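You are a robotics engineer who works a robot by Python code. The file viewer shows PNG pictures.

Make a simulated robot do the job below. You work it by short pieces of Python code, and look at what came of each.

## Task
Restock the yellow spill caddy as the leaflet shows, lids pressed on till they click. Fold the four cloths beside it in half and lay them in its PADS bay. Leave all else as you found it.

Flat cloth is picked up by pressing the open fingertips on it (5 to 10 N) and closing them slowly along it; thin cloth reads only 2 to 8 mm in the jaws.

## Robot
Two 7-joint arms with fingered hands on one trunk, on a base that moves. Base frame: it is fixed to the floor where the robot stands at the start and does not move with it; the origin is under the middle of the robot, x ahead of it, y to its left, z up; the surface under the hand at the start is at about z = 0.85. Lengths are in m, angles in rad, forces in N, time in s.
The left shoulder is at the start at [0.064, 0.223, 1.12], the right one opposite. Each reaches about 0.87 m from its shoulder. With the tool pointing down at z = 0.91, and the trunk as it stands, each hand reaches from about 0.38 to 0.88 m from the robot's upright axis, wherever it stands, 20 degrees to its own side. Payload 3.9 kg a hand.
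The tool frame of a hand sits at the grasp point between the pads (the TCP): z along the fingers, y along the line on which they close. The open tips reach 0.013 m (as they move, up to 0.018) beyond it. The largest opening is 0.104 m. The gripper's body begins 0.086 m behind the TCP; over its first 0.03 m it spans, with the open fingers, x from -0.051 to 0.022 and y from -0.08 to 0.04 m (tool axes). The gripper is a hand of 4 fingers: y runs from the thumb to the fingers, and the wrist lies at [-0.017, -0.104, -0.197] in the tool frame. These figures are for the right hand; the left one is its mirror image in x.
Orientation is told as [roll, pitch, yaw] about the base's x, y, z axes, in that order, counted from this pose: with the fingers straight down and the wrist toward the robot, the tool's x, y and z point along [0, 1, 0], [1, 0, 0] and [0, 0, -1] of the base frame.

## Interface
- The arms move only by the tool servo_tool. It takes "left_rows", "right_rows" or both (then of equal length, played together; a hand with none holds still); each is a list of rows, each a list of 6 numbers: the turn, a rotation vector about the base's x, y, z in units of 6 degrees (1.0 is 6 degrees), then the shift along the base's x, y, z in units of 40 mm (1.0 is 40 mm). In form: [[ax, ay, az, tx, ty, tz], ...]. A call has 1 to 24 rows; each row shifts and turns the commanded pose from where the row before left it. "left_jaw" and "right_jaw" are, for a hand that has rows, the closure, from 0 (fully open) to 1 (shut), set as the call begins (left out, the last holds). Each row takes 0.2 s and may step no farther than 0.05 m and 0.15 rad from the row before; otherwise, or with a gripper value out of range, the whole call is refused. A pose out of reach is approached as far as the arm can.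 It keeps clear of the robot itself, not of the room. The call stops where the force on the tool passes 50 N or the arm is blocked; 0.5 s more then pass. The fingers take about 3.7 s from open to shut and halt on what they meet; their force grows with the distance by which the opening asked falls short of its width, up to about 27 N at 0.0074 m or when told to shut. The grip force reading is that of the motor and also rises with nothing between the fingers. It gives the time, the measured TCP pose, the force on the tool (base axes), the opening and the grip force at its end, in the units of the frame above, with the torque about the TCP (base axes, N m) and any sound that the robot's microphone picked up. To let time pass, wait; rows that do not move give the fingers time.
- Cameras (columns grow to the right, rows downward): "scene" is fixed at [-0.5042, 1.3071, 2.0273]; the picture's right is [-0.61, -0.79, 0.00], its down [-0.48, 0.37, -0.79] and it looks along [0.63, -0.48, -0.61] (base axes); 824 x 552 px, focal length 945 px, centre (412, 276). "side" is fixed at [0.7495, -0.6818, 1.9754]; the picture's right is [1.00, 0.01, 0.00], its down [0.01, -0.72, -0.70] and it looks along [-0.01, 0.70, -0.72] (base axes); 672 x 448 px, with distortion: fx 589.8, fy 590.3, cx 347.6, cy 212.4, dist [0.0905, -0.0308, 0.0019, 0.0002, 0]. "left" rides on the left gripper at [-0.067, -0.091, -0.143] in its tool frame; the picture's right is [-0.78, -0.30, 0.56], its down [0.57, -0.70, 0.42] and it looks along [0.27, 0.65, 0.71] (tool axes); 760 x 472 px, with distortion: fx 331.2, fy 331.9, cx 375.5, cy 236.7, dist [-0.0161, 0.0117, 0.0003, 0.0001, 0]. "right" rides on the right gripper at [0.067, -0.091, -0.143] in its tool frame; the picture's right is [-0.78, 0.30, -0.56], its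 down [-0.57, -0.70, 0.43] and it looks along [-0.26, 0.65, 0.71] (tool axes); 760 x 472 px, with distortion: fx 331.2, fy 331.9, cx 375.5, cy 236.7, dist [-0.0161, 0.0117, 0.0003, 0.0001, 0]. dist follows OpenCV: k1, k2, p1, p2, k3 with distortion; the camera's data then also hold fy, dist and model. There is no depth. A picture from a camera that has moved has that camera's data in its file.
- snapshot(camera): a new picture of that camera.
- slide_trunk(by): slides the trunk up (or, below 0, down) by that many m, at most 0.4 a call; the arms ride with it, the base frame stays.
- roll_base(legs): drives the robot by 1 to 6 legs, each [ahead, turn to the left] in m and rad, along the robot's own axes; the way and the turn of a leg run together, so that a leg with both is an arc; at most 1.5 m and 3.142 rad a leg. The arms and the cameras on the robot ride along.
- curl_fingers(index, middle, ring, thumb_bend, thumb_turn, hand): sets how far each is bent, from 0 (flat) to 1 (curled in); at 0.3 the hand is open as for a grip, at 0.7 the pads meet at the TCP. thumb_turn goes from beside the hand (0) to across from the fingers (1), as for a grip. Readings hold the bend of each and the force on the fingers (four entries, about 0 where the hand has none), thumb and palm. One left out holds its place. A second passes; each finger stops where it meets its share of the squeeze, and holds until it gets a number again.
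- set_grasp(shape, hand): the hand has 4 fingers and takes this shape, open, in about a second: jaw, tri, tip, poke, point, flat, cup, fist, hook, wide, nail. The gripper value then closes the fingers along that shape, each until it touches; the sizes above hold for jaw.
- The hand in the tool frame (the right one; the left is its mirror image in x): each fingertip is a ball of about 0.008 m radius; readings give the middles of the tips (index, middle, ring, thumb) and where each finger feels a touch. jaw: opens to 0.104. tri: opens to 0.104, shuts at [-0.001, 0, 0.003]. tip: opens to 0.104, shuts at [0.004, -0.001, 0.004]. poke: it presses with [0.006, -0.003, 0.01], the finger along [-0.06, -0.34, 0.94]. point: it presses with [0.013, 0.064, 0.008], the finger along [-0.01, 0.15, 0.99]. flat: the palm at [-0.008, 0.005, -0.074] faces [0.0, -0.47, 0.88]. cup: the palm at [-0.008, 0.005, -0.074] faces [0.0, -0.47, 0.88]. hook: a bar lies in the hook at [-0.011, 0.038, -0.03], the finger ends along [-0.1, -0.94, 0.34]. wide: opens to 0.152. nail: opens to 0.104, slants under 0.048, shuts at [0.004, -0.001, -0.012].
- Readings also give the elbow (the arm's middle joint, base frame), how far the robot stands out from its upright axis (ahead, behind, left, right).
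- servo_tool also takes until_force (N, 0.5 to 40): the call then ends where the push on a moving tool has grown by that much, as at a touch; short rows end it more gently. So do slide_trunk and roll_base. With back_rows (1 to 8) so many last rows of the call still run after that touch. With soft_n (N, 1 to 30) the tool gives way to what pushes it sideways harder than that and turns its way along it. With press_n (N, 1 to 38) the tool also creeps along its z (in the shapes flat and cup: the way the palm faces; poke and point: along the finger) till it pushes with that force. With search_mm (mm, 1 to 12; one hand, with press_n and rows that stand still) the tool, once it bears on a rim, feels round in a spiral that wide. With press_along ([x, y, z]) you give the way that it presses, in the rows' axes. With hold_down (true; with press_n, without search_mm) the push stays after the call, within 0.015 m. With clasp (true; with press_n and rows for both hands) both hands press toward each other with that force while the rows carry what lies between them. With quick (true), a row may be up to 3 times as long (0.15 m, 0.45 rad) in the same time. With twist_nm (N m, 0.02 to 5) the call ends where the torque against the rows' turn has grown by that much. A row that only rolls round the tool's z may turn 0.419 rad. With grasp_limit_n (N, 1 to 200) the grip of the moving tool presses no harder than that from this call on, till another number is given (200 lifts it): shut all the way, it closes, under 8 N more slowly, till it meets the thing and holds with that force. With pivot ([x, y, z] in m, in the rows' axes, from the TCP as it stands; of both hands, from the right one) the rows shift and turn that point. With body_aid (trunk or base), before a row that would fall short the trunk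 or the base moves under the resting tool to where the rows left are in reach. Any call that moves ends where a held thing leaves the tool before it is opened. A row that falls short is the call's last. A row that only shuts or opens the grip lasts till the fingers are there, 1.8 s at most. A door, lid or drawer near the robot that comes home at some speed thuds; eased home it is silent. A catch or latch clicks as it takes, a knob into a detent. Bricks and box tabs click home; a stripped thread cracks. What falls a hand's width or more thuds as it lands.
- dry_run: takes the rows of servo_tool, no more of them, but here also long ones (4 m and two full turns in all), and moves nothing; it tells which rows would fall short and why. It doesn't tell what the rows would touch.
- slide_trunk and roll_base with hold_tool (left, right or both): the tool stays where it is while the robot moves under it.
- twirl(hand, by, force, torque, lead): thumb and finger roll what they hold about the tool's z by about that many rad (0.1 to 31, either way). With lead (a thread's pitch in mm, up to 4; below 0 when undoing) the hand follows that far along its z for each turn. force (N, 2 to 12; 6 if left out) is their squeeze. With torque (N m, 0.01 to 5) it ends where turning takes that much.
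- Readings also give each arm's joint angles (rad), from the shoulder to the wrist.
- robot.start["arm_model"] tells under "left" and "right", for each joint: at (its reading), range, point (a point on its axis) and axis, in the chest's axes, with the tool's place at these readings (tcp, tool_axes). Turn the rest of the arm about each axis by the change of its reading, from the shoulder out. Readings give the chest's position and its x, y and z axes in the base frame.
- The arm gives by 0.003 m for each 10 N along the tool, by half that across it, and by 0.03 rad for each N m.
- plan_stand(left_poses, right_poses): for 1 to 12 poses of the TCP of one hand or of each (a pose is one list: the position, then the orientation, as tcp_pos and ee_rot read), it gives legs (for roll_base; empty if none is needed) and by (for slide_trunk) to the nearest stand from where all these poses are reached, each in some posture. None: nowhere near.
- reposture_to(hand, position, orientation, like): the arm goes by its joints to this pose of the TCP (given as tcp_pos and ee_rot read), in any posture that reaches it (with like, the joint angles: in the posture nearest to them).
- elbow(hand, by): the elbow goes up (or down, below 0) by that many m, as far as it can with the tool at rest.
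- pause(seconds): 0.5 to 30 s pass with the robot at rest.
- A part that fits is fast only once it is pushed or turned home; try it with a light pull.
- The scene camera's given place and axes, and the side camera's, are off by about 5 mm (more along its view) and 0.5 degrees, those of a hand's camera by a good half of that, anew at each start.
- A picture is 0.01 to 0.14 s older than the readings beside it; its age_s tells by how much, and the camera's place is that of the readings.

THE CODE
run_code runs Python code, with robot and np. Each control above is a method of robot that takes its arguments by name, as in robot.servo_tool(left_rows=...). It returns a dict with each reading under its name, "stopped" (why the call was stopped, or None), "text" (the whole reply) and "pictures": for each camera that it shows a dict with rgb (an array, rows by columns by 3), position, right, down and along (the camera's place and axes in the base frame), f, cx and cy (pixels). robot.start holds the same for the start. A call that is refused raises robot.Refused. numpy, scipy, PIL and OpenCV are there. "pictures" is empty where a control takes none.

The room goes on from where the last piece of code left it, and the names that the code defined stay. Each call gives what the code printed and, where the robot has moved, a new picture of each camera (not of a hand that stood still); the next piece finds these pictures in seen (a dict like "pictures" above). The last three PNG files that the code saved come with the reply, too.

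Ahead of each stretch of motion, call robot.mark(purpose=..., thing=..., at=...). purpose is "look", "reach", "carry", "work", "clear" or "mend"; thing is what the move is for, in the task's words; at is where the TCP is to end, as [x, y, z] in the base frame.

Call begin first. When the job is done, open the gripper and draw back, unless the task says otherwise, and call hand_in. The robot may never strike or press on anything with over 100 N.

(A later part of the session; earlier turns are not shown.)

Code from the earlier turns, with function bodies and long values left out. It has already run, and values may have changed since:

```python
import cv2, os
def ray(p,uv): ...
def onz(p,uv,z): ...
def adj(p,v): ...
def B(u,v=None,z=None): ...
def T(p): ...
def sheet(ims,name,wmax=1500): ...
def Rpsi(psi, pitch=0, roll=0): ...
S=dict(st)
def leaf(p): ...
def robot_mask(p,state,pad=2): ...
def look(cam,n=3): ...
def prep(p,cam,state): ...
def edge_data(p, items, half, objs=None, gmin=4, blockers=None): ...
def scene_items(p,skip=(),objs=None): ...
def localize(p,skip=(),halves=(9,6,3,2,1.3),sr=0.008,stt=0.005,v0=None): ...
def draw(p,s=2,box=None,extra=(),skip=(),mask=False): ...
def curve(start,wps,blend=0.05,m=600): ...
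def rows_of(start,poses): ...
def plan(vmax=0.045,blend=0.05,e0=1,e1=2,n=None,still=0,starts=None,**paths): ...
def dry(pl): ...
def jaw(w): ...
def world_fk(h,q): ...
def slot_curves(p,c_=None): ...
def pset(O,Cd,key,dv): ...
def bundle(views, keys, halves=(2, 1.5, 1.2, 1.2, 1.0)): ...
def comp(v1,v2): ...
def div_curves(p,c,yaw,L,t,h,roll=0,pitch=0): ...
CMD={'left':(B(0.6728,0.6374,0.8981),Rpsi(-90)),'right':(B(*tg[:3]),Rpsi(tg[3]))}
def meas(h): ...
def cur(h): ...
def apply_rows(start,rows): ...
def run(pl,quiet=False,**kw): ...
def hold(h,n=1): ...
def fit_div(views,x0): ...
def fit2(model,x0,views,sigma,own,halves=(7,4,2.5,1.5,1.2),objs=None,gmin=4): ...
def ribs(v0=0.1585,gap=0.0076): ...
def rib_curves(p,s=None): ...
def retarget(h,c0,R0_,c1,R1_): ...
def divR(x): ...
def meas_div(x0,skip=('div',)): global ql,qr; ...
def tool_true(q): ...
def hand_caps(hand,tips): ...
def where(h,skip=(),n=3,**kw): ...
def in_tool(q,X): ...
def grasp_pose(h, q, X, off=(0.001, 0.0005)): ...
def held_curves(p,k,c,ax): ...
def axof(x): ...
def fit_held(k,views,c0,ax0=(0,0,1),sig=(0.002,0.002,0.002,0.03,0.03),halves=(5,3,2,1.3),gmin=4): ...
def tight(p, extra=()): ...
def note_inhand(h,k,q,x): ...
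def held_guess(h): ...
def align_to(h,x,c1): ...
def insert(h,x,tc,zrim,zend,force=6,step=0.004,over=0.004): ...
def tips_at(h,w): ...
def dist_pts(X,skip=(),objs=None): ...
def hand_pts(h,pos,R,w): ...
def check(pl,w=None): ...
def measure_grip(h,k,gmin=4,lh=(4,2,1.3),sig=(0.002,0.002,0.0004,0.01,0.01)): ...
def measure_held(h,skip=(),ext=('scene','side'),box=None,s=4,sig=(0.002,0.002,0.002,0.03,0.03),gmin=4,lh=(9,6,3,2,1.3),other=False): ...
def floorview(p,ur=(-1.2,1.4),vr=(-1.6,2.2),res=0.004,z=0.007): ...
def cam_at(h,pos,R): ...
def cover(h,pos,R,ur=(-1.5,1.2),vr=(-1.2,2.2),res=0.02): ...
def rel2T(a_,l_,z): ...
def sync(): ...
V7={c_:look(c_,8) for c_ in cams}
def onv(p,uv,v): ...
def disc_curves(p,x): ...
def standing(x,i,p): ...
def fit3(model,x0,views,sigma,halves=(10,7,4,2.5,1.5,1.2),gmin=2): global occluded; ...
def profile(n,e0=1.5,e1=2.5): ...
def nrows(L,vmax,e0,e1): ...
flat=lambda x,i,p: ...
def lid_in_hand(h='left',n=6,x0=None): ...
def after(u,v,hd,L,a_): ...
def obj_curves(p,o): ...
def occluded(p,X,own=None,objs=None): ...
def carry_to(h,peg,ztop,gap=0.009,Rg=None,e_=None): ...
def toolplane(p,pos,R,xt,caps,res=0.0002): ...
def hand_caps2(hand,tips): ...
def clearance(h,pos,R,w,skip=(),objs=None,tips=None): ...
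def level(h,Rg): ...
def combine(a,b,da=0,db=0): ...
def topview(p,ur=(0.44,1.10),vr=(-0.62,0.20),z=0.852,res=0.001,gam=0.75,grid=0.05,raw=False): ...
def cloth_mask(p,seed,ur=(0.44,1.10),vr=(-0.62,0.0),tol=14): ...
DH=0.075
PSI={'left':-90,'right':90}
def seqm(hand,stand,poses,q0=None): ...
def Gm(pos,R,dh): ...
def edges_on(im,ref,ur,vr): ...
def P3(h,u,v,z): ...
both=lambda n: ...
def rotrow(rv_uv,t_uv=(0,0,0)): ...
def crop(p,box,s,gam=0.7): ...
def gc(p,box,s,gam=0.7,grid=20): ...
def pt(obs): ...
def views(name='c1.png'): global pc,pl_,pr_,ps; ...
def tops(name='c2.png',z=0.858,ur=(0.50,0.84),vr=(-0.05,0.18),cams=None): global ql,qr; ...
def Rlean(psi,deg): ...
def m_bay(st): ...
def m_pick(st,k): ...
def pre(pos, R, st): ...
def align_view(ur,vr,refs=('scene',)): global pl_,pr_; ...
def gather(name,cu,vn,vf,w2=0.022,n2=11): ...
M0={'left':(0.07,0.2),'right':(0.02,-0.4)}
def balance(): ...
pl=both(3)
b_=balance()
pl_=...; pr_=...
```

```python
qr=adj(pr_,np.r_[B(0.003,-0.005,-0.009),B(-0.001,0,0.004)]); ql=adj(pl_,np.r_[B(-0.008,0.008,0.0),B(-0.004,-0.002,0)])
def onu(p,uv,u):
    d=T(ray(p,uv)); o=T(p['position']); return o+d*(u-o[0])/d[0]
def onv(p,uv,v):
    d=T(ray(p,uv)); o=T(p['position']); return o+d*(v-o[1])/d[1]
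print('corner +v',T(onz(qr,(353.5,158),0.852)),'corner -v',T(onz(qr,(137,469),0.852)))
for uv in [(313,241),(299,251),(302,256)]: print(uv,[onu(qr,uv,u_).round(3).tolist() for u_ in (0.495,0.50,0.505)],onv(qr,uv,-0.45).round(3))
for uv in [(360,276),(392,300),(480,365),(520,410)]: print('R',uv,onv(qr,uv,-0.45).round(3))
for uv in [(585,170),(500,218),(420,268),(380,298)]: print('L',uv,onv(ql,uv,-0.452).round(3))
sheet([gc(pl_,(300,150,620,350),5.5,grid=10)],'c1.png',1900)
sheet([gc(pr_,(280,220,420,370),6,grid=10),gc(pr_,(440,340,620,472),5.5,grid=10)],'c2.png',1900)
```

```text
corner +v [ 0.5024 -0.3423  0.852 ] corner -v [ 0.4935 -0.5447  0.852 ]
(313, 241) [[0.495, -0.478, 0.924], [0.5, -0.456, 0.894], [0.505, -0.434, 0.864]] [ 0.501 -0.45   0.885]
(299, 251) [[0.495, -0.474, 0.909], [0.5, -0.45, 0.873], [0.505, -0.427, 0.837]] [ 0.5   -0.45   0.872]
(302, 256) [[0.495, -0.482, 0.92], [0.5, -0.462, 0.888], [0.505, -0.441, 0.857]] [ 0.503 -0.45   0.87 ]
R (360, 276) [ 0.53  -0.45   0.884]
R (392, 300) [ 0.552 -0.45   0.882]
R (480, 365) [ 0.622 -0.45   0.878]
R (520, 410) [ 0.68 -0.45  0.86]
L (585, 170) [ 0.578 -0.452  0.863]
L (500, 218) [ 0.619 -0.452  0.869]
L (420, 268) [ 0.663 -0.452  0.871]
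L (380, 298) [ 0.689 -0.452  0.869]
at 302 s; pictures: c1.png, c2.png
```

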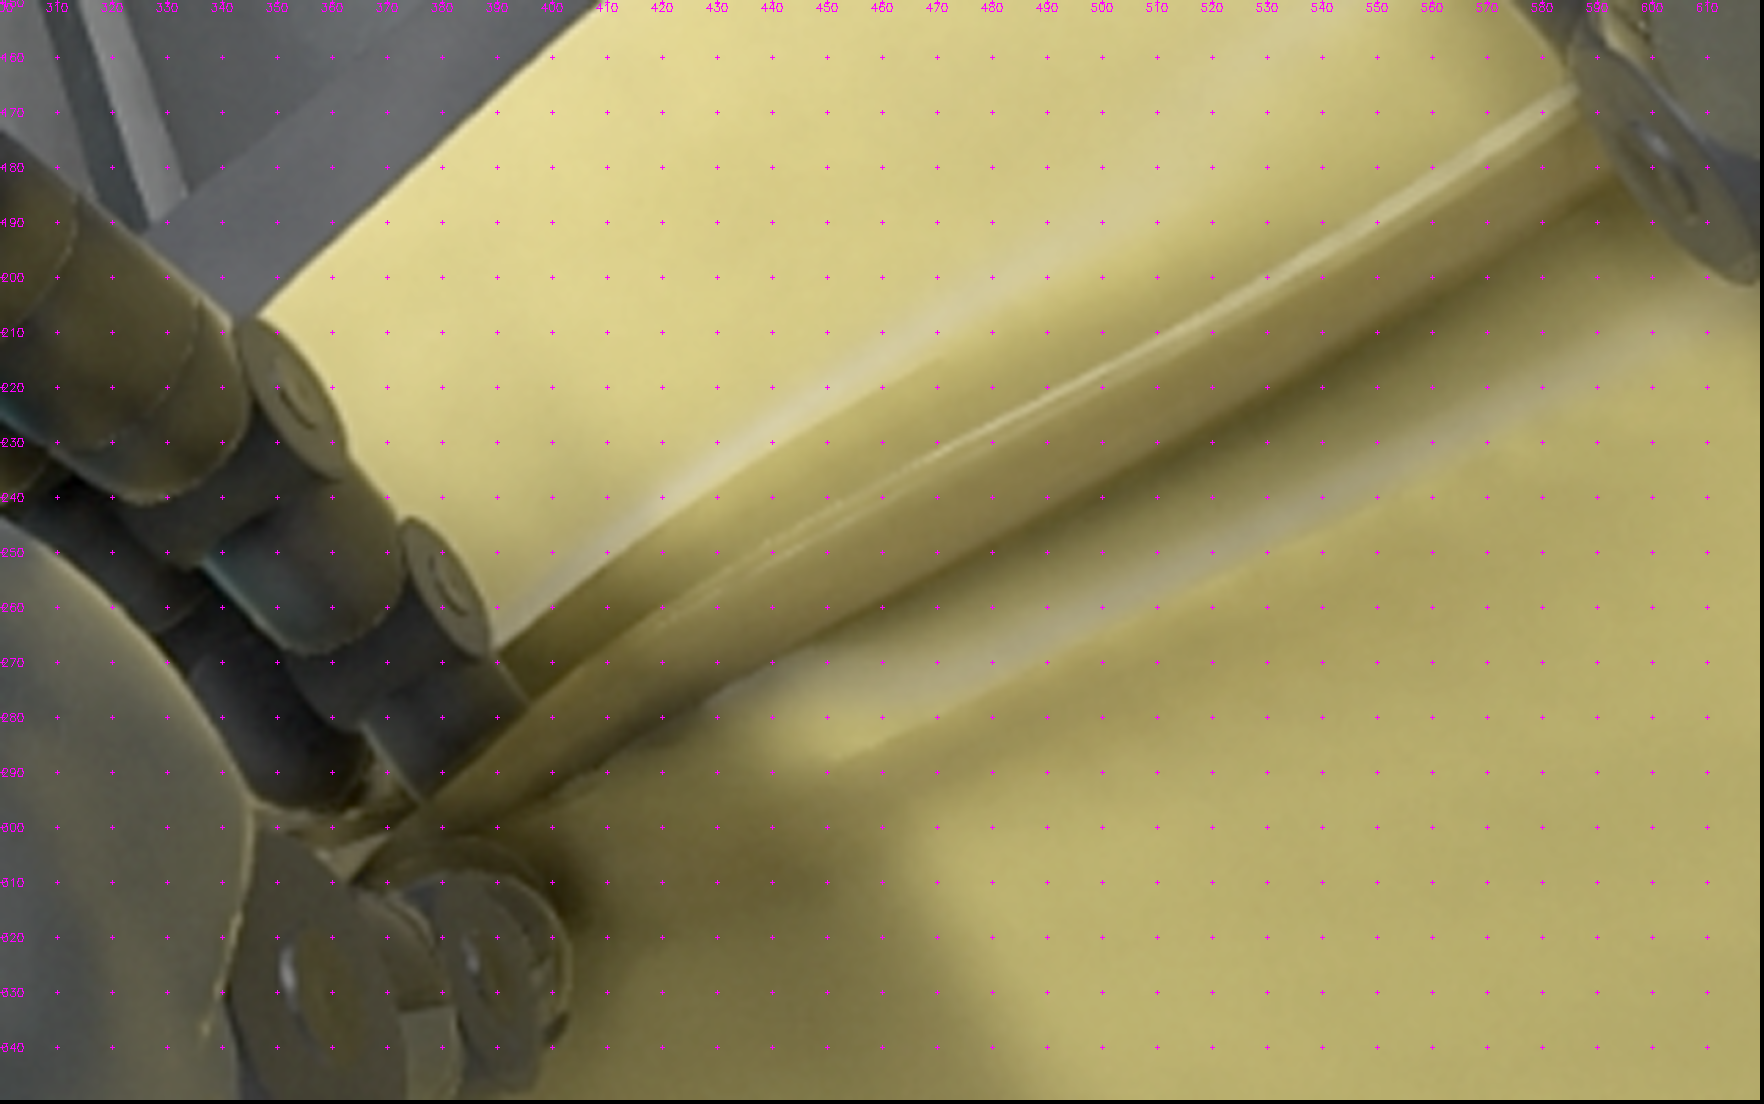

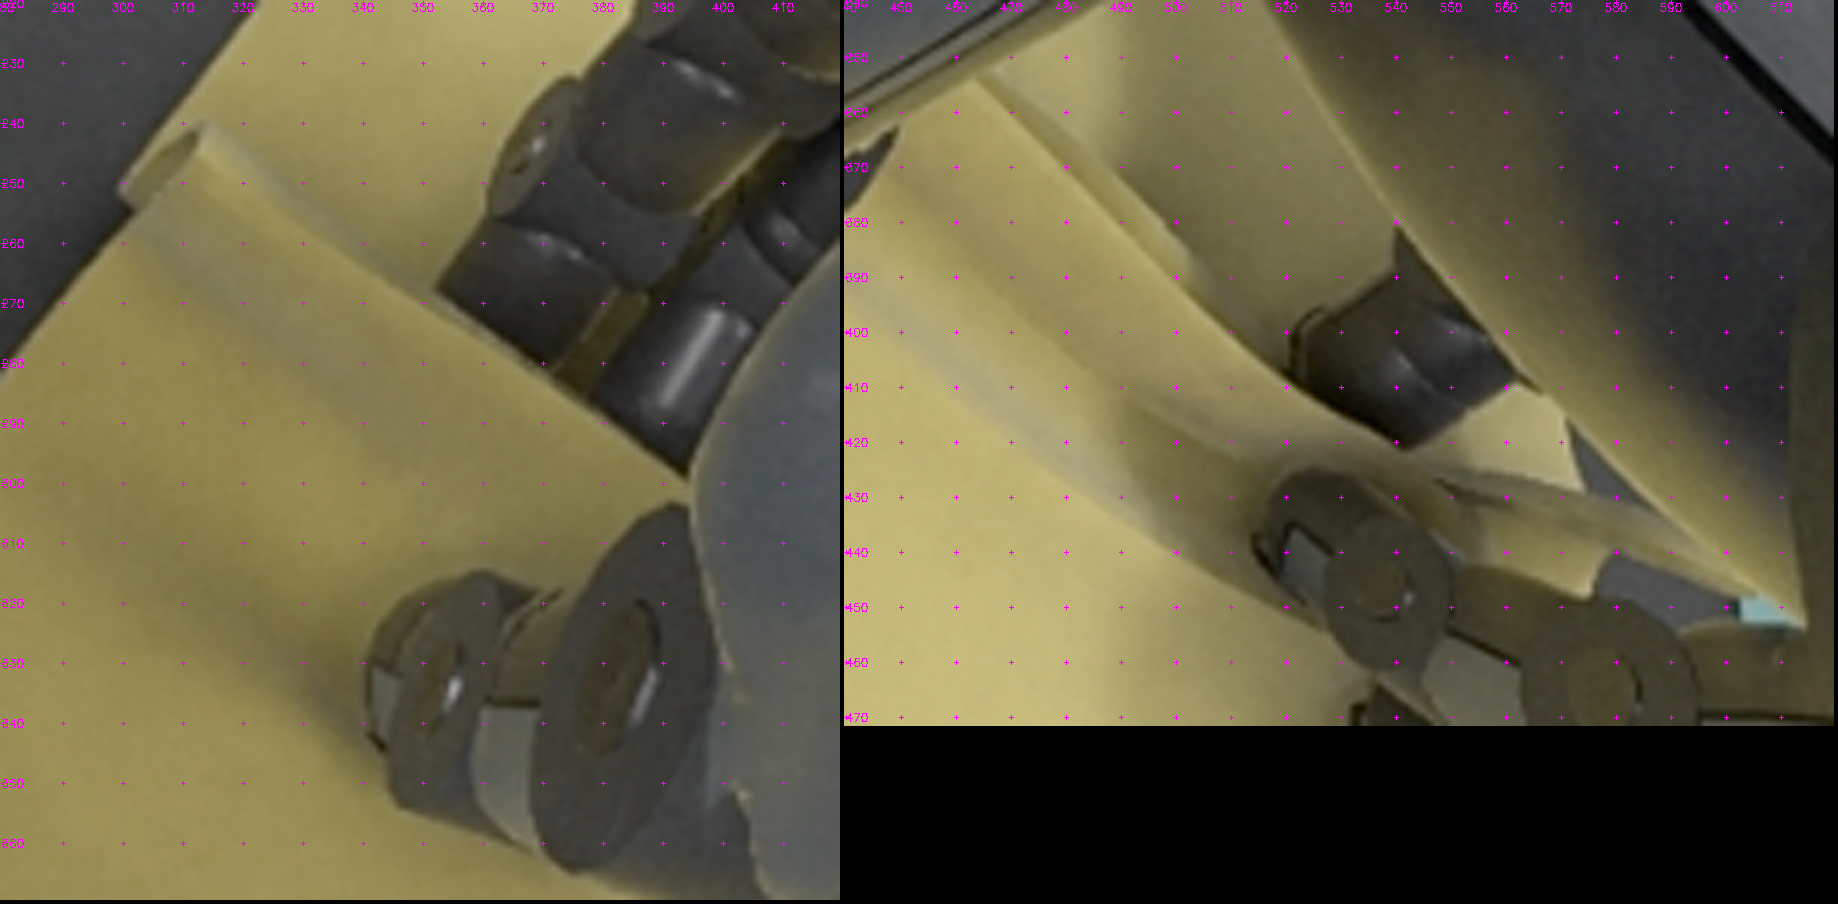

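```python
r=run(both(5),left_jaw=1.0,right_jaw=1.0,grasp_limit_n=10)
print(S['left_fingertips'],S['right_fingertips'])
pl_=look('left',4); pr_=look('right',4)
sheet([gc(pl_,(300,150,620,350),5.5,grid=10)],'c1.png',1900)
sheet([gc(pr_,(280,220,420,370),6,grid=10),gc(pr_,(440,340,620,472),5.5,grid=10)],'c2.png',1900)
```

```text
left t305.4 uvz [ 0.6998 -0.4514  0.862 ] rpy [  0.2  -0.4 -90.1] F [-0.7 -0.2  2.4] M [ 0.01 -0.   -0.01] w 0.0102 g 10.0 [0.0, 0.1, 0.1, 0.0, 0.0, 0.0] q [ 1.1   0.15 -1.39  1.22  1.02 -0.69  0.17] el [ 0.67 -0.01  1.14]
right t305.4 uvz [ 0.5477 -0.4498  0.8643] rpy [-0.1 -0.2 89.9] F [-0.4 -3.1  4.3] M [-0.08 -0.01 -0.01] w 0.0 g 10.1 [0.0, 0.0, 0.0, 0.0, 0.6, 0.1] q [ 0.09  1.05 -0.35  1.95  1.64 -1.46 -1.46] el [ 0.22 -0.53  1.12]
  | left joints allow a turn about the tool's z of: [0.698, -1.222]
  | right joints allow a turn about the tool's z of: [3.316, -1.396]
[[-0.0069, 0.0056, 0.0036], [0.0107, 0.0156, 0.002], [0.0301, -0.0048, -0.064], [-0.0002, -0.0098, 0.0019]] [[0.0067, 0.0038, 0.004], [-0.011, 0.0032, 0.004], [-0.0299, -0.0053, -0.064], [0.0001, -0.0121, 0.0044]]
at 305 s; pictures: scene, right, left, side, c1.png, c2.png
```

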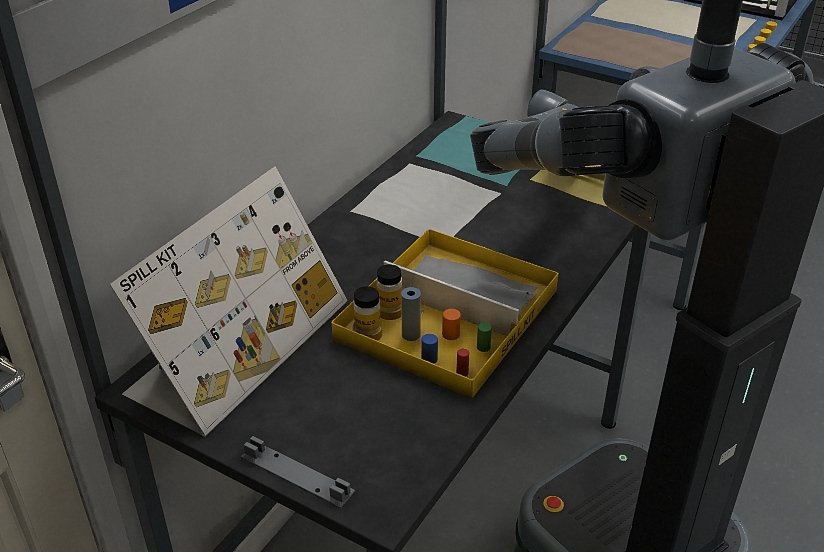

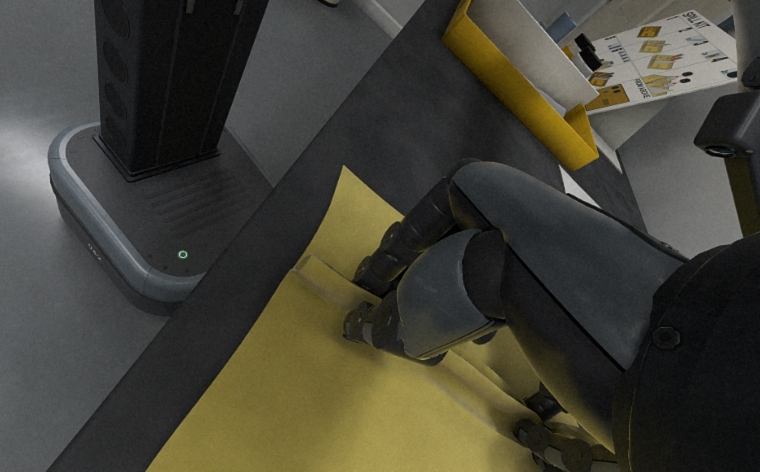

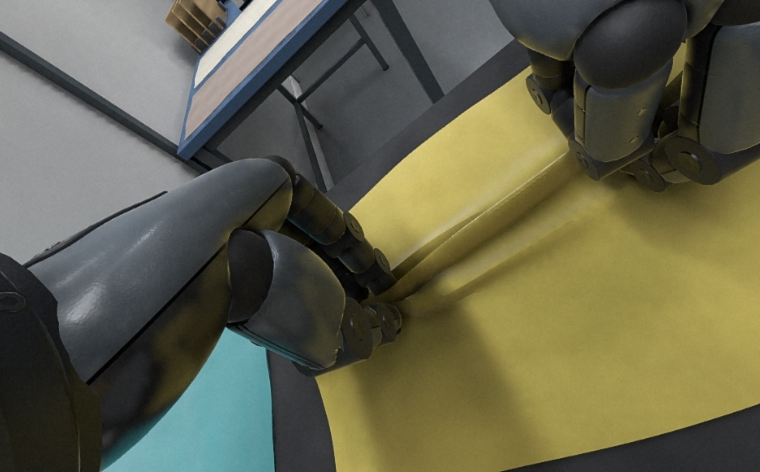

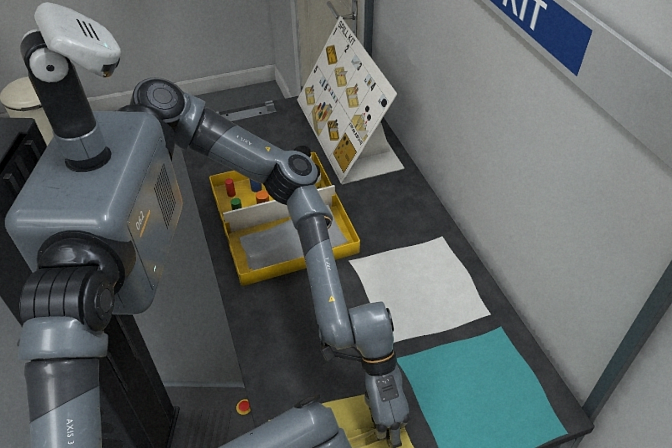

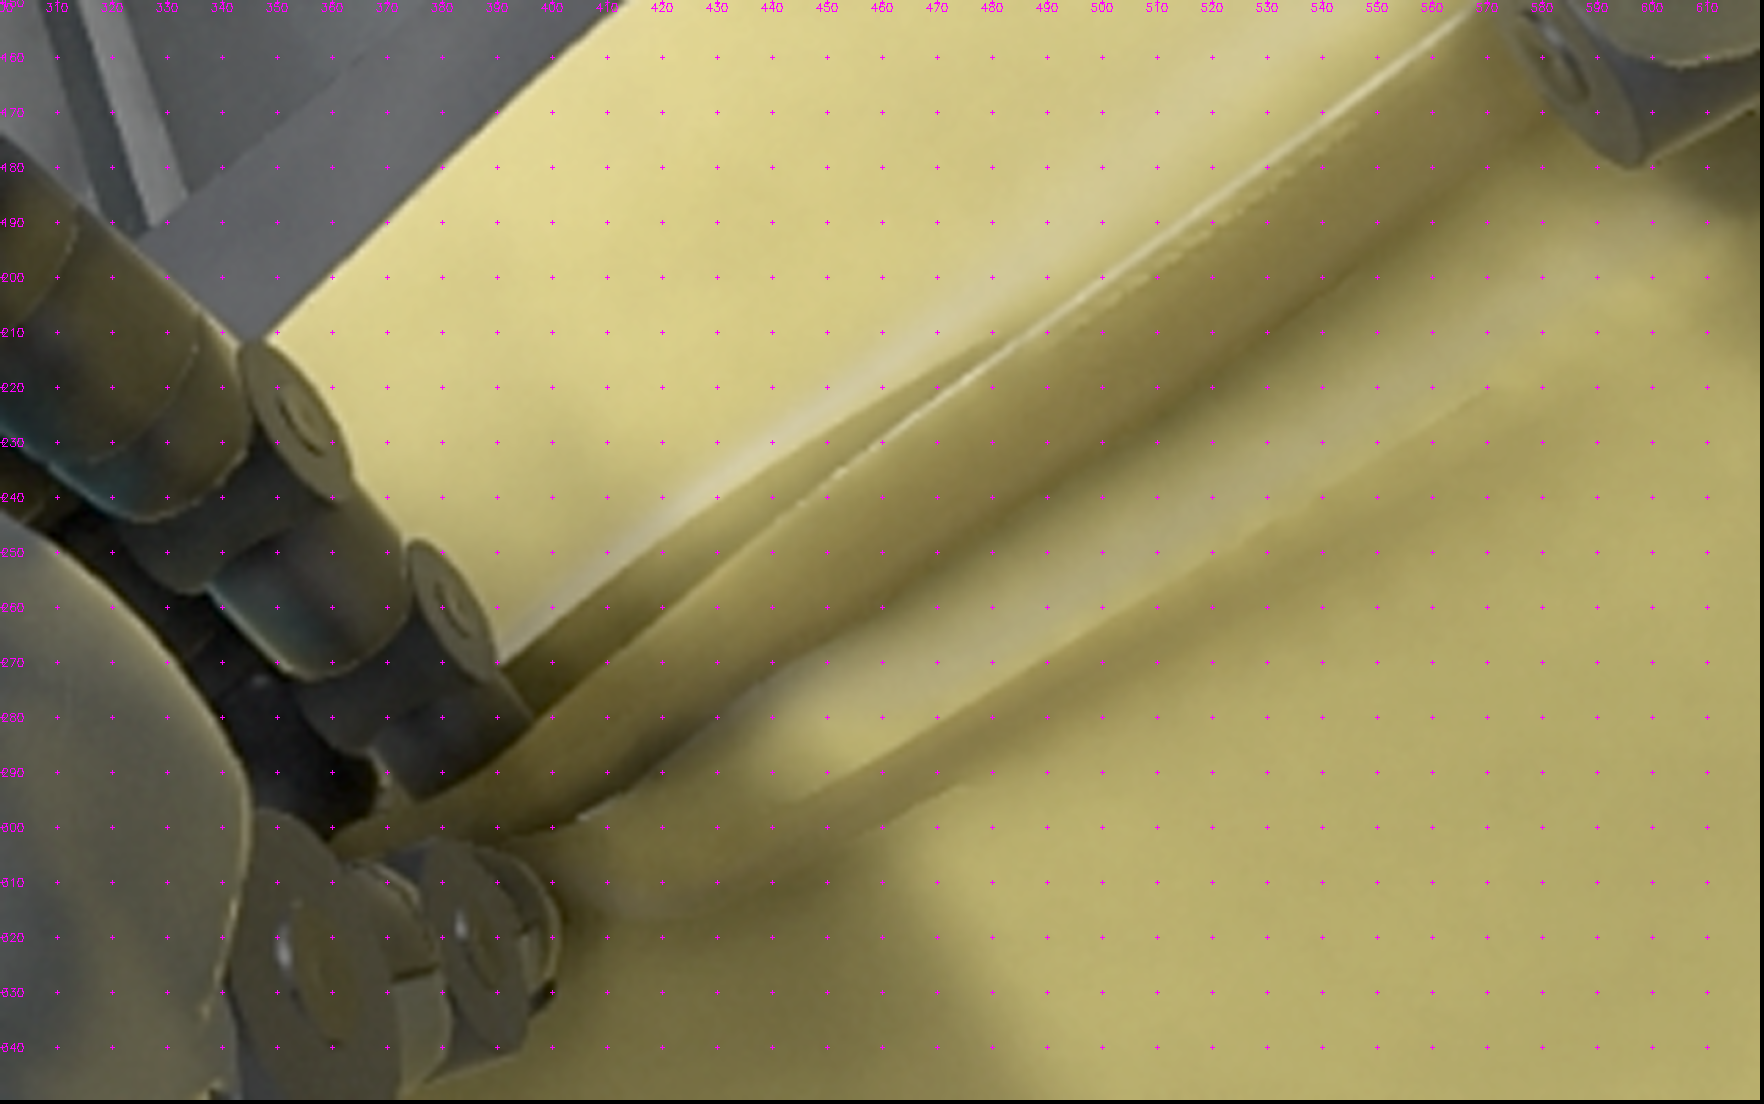

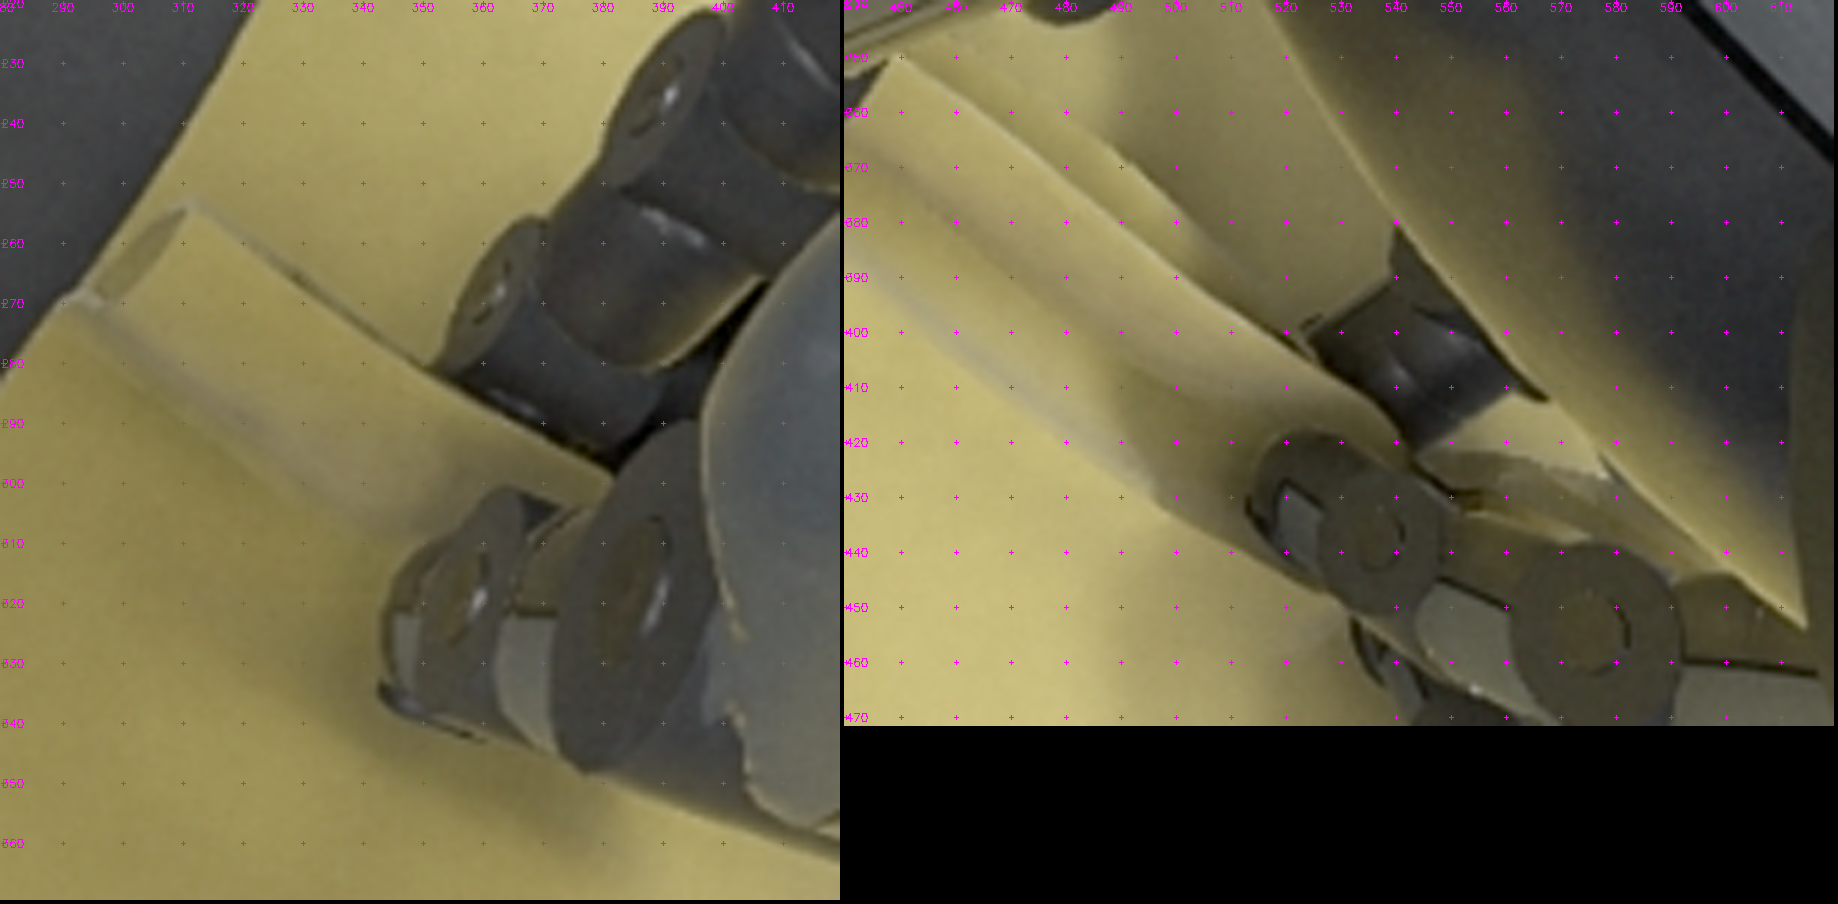

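```python
def lift_cloth(name,ztop=0.992,vend=-0.15,uc=0.668,dh=0.074,rise=0.125,du=0.0):
    pL,RL=CMD['left']; pR,RR=CMD['right']
    first={h+'_rows':[rotrow((0,0,0),(0,0,dz)) for dz in (0.003,0.003,0.004)] for h in PSI}
    st={'left':(pL+[0,0,0.01],RL),'right':(pR+[0,0,0.01],RR)}
    eL_=(P3('left',uc+dh,vend,ztop),Rpsi(-90)); eR_=(P3('right',uc-dh,vend,ztop),Rpsi(90))
    rest=plan(vmax=0.026,e0=3,e1=4,blend=0.04,starts=st,left=[(pL+B(du-0.001,0,rise),Rpsi(-90)),eL_],right=[(pR+B(du+0.001,0,rise-0.002),Rpsi(90)),eR_])
    pl={k:first[k]+rest[k] for k in first}
    return pl,(eL_[0]+eR_[0])/2
pl,at=lift_cloth('yellow'); check(pl,{'left':0.0,'right':0.0}); d=robot.dry_run(**{k:v[:24] for k,v in pl.items()}); print(d['text'][:100],len(pl['left_rows']))
if 'every row is in reach' in d['text']:
    robot.mark(purpose='work',thing='yellow cloth',at=list(map(float,at)))
    r=run(pl)
    print(S['left_fingertips'],S['right_fingertips'])
    pl_=look('left',4); pr_=look('right',4); ps=look('side',4); pc=look('scene',4)
    sheet([gc(pl_,(280,130,760,472),1.9),gc(pr_,(230,200,620,472),2.3),gc(ps,(230,220,400,380),5),gc(pc,(450,130,640,290),5)],'c1.png',1900)
```

```text
left 325 326 328 331 337 345 358 371 373 359 341 323 306 286 264 242 220 200 179 164 153 147 143
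   right 378 378 378 378 379 381 384 388 382 363 340 318 296 275 253 233 213 193 175 159 148 141 138
   hh 57 57 57 57 57 57 56 56 56 57 57 57 58 58 58 59 59 59 60 60 60 60 60
every row is in reach
left fingertips at the last pose, as now bent (base frame): [[0.747, 0.118, 0. 23
left t310.5 uvz [ 0.7476 -0.1478  0.9915] rpy [ -0.2   0.  -90. ] F [-0.8 -0.4  0.5] M [ 0.1  -0.08  0.01] w 0.0078 g 10.1 [0.0, 0.0, 0.0, 0.0, 0.1, 0.0] q [ 0.87  1.27 -1.08  2.27  1.34 -0.8  -0.02] el [0.67 0.29 1.24]
right t310.5 uvz [ 0.5955 -0.1484  0.9917] rpy [ 0.2 -0.3 90.1] F [ 0.5 -0.2 -0.4] M [0.04 0.02 0.01] w 0.0 g 10.5 [0.0, 0.0, 0.0, 0.0, 0.1, 0.0] q [ 0.57  0.68 -0.83  2.35  1.31 -1.41 -0.5 ] el [ 0.37 -0.49  1.08]
  | left joints allow a turn about the tool's z of: [2.793, -1.222]
  | right joints allow a turn about the tool's z of: [1.047, -1.571]
[[-0.0069, 0.0056, 0.0036], [0.0112, 0.0133, 0.0019], [0.0301, -0.0048, -0.064], [0.0006, -0.0086, 0.001]] [[0.0067, 0.0038, 0.004], [-0.0102, 0.0037, 0.0025], [-0.0299, -0.0053, -0.064], [0.0001, -0.0121, 0.0044]]
at 312 s; pictures: scene, right, left, side, c1.png
```

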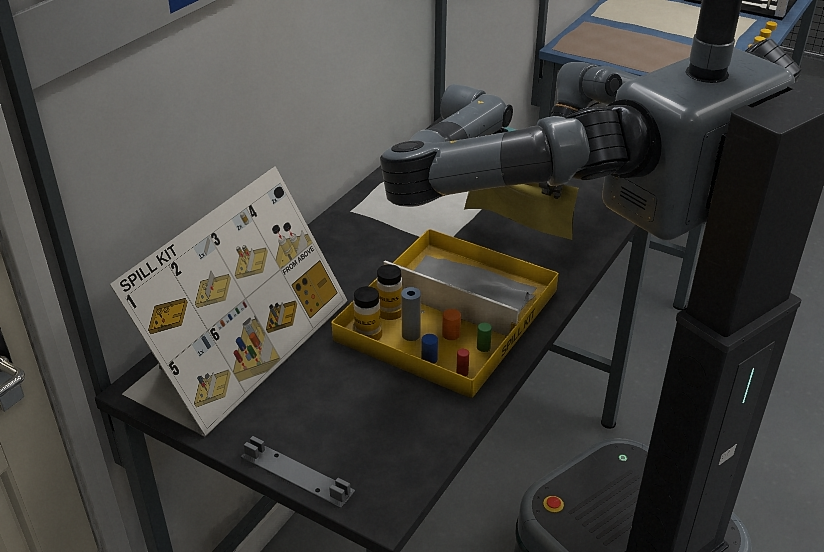

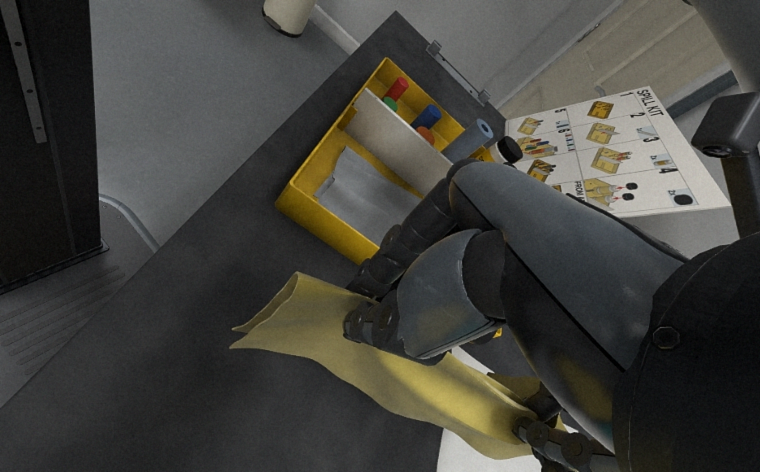

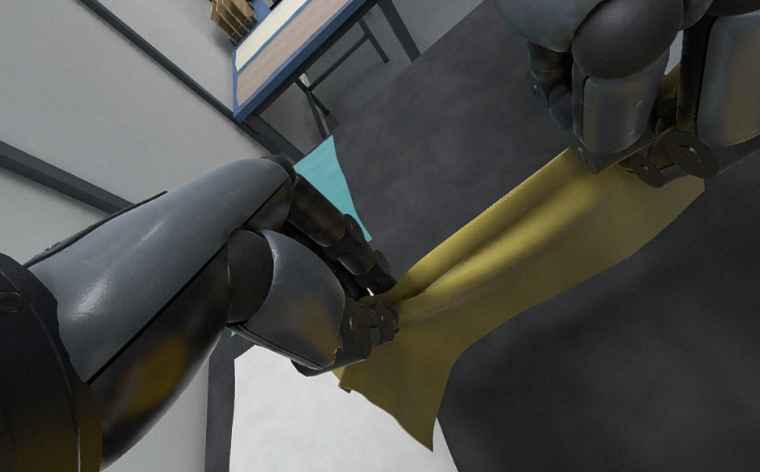

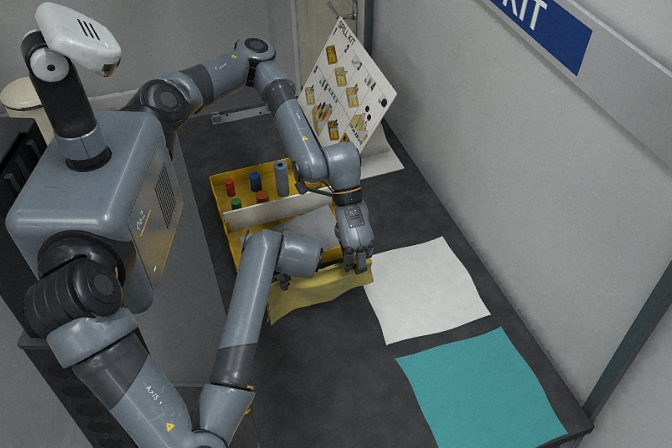

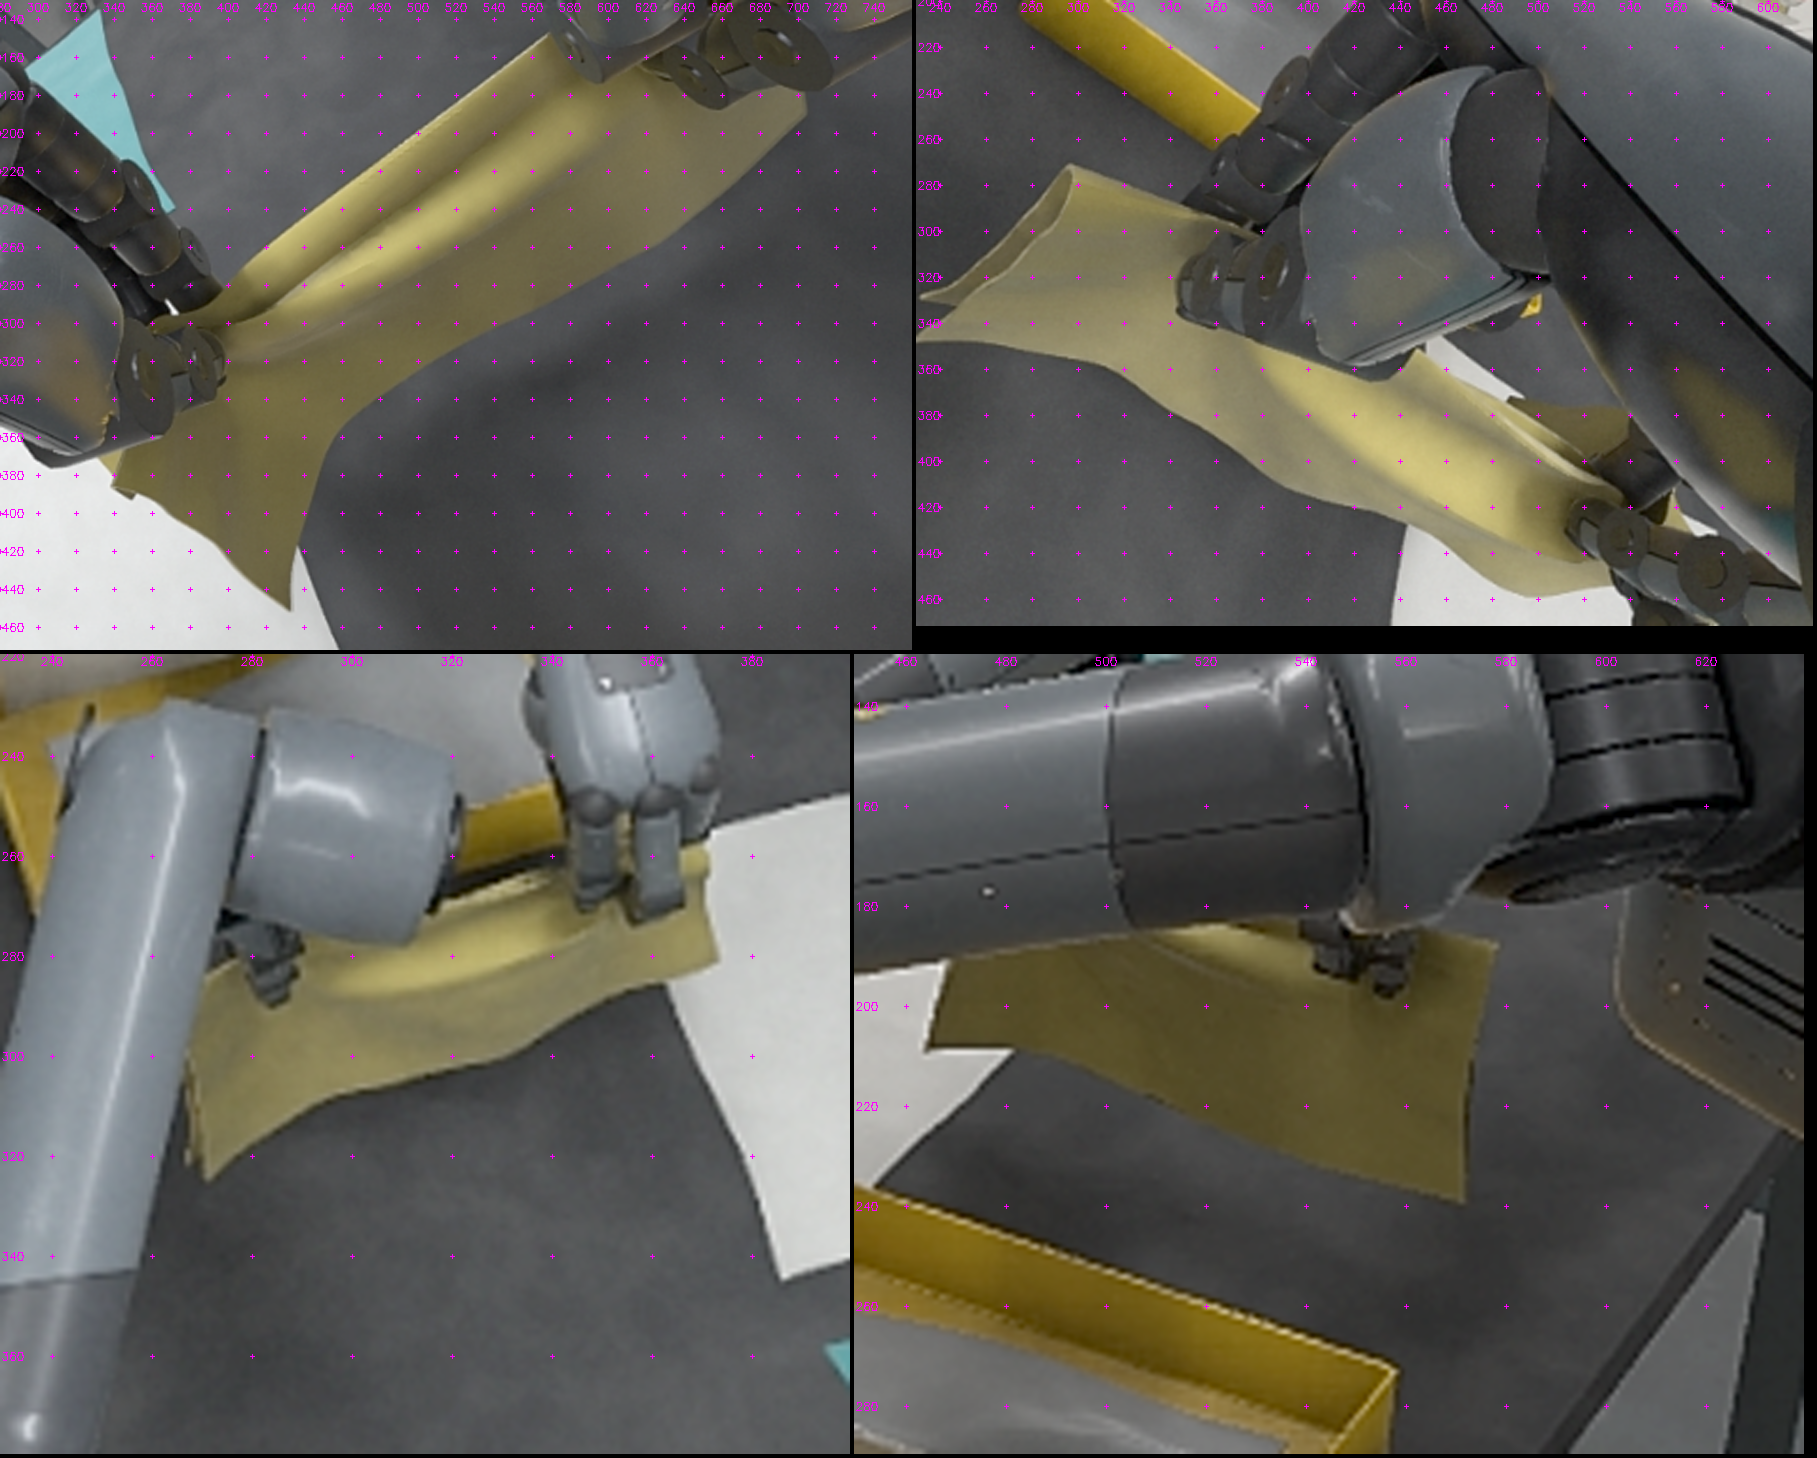

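```python
qr=adj(pr_,np.r_[B(0.003,-0.005,-0.009),B(-0.001,0,0.004)]); ql=adj(pl_,np.r_[B(-0.008,0.008,0.0),B(-0.004,-0.002,0)])
for nm,obs in [('near +v',[(qr,(231,329)),(ps,(267,321)),(pc,(571.5,239))]),('near -v',[(qr,(229,348)),(ps,(271,325))]),('ridge near',[(qr,(297,272)),(pc,(578,188))]),
               ('far +v',[(ql,(433,451)),(pc,(464,209))]),('far -v',[(ql,(349,392)),(ps,(373,281))]),('ridge far',[(ql,(340,386)),(ps,(371,260))])]:
    print(nm,end=' '); pt(obs)
```

```text
near +v [ 0.5504 -0.161   0.8817] [[0.2, -0.4], [0.6, 1.1], [0.3, -0.3]]
near -v [ 0.5557 -0.1747  0.8878] [[-0.1, -0.1], [0.3, -0.1]]
ridge near [ 0.5512 -0.1639  1.0051] [[0.1, 0.0], [0.3, 0.2]]
far +v [ 0.7727 -0.0893  0.9212] [[0.1, -0.1], [-0.5, -0.3]]
far -v [ 0.821  -0.1473  0.9163] [[3.1, -1.6], [7.7, -7.5]]
ridge far [ 0.8002 -0.136   0.9598] [[-0.0, 0.0], [-0.1, 0.1]]
at 312 s; pictures: none, as the robot has not moved
```

```python
def lay_plan(vL=0.094,vR=0.097,zL=0.888,zR=0.886,uc=0.668,dh=0.074,vmax=0.017):
    wl=[(P3('left',uc+dh,v_,z_),Rpsi(-90)) for v_,z_ in [(-0.092,0.940),(0.0,0.922),(vL,zL)]]
    wr=[(P3('right',uc-dh,v_,z_),Rpsi(90)) for v_,z_ in [(-0.092,0.948),(0.0,0.925),(vR,zR)]]
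    pl=plan(vmax=vmax,e0=2,e1=3,blend=0.04,left=wl,right=wr); return pl,(wl[-1][0]+wr[-1][0])/2
pl,at=lay_plan(); check(pl,{'left':0.0,'right':0.0}); d=robot.dry_run(**{k:v[:24] for k,v in pl.items()}); print(d['text'][:100],len(pl['left_rows']))
if 'every row is in reach' in d['text']:
    robot.mark(purpose='carry',thing='yellow cloth',at=list(map(float,at)))
    r=run(pl); views(); tops(z=0.862)
```

```text
left 138 127 110 94 78 62 47 34 25 21 17:wall 19:wall 24 33 42 39 27 18:div 14:div
   right 132 122 105 89 74 59 47 36 27 24 21 24 32 40 46 31 19:div 12:div 8:div
   hh 60 59 58 57 56 55 55 55 55 56 57 57 58 58 59 59 59 60 60
every row is in reach
left fingertips at the last pose, as now bent (base frame): [[0.661, 0.346, 0. 19
left t315.7 uvz [0.748  0.0971 0.887 ] rpy [  0.2   0.1 -89.9] F [-1.9 -0.1  0.2] M [ 0.02 -0.06  0.02] w 0.0078 g 9.9 [0.0, 0.1, 0.1, 0.0, 0.0, 0.0] q [ 0.48  1.8  -1.08  2.2   2.13 -0.48 -1.13] el [0.57 0.37 1.32]
right t315.7 uvz [0.5958 0.0989 0.8856] rpy [-0.1  0.2 90.2] F [ 1.5 -0.2 -0.7] M [0.05 0.01 0.01] w 0.0 g 9.9 [0.0, 0.0, 0.1, 0.0, 0.0, 0.0] q [ 0.66  0.01 -1.35  1.77  0.82 -1.17 -0.28] el [ 0.45 -0.31  1.04]
  | left joints allow a turn about the tool's z of: [2.793, -0.175]
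  | right joints allow a turn about the tool's z of: [0.873, -0.873]
left (6, 0.77, 0.5) true-told [0. 0. 0.]
right (151, 0.25, 0.84) true-told [-0.0004  0.0059  0.0071]
at 316 s; pictures: scene, right, left, side, c1.png, c2.png
```

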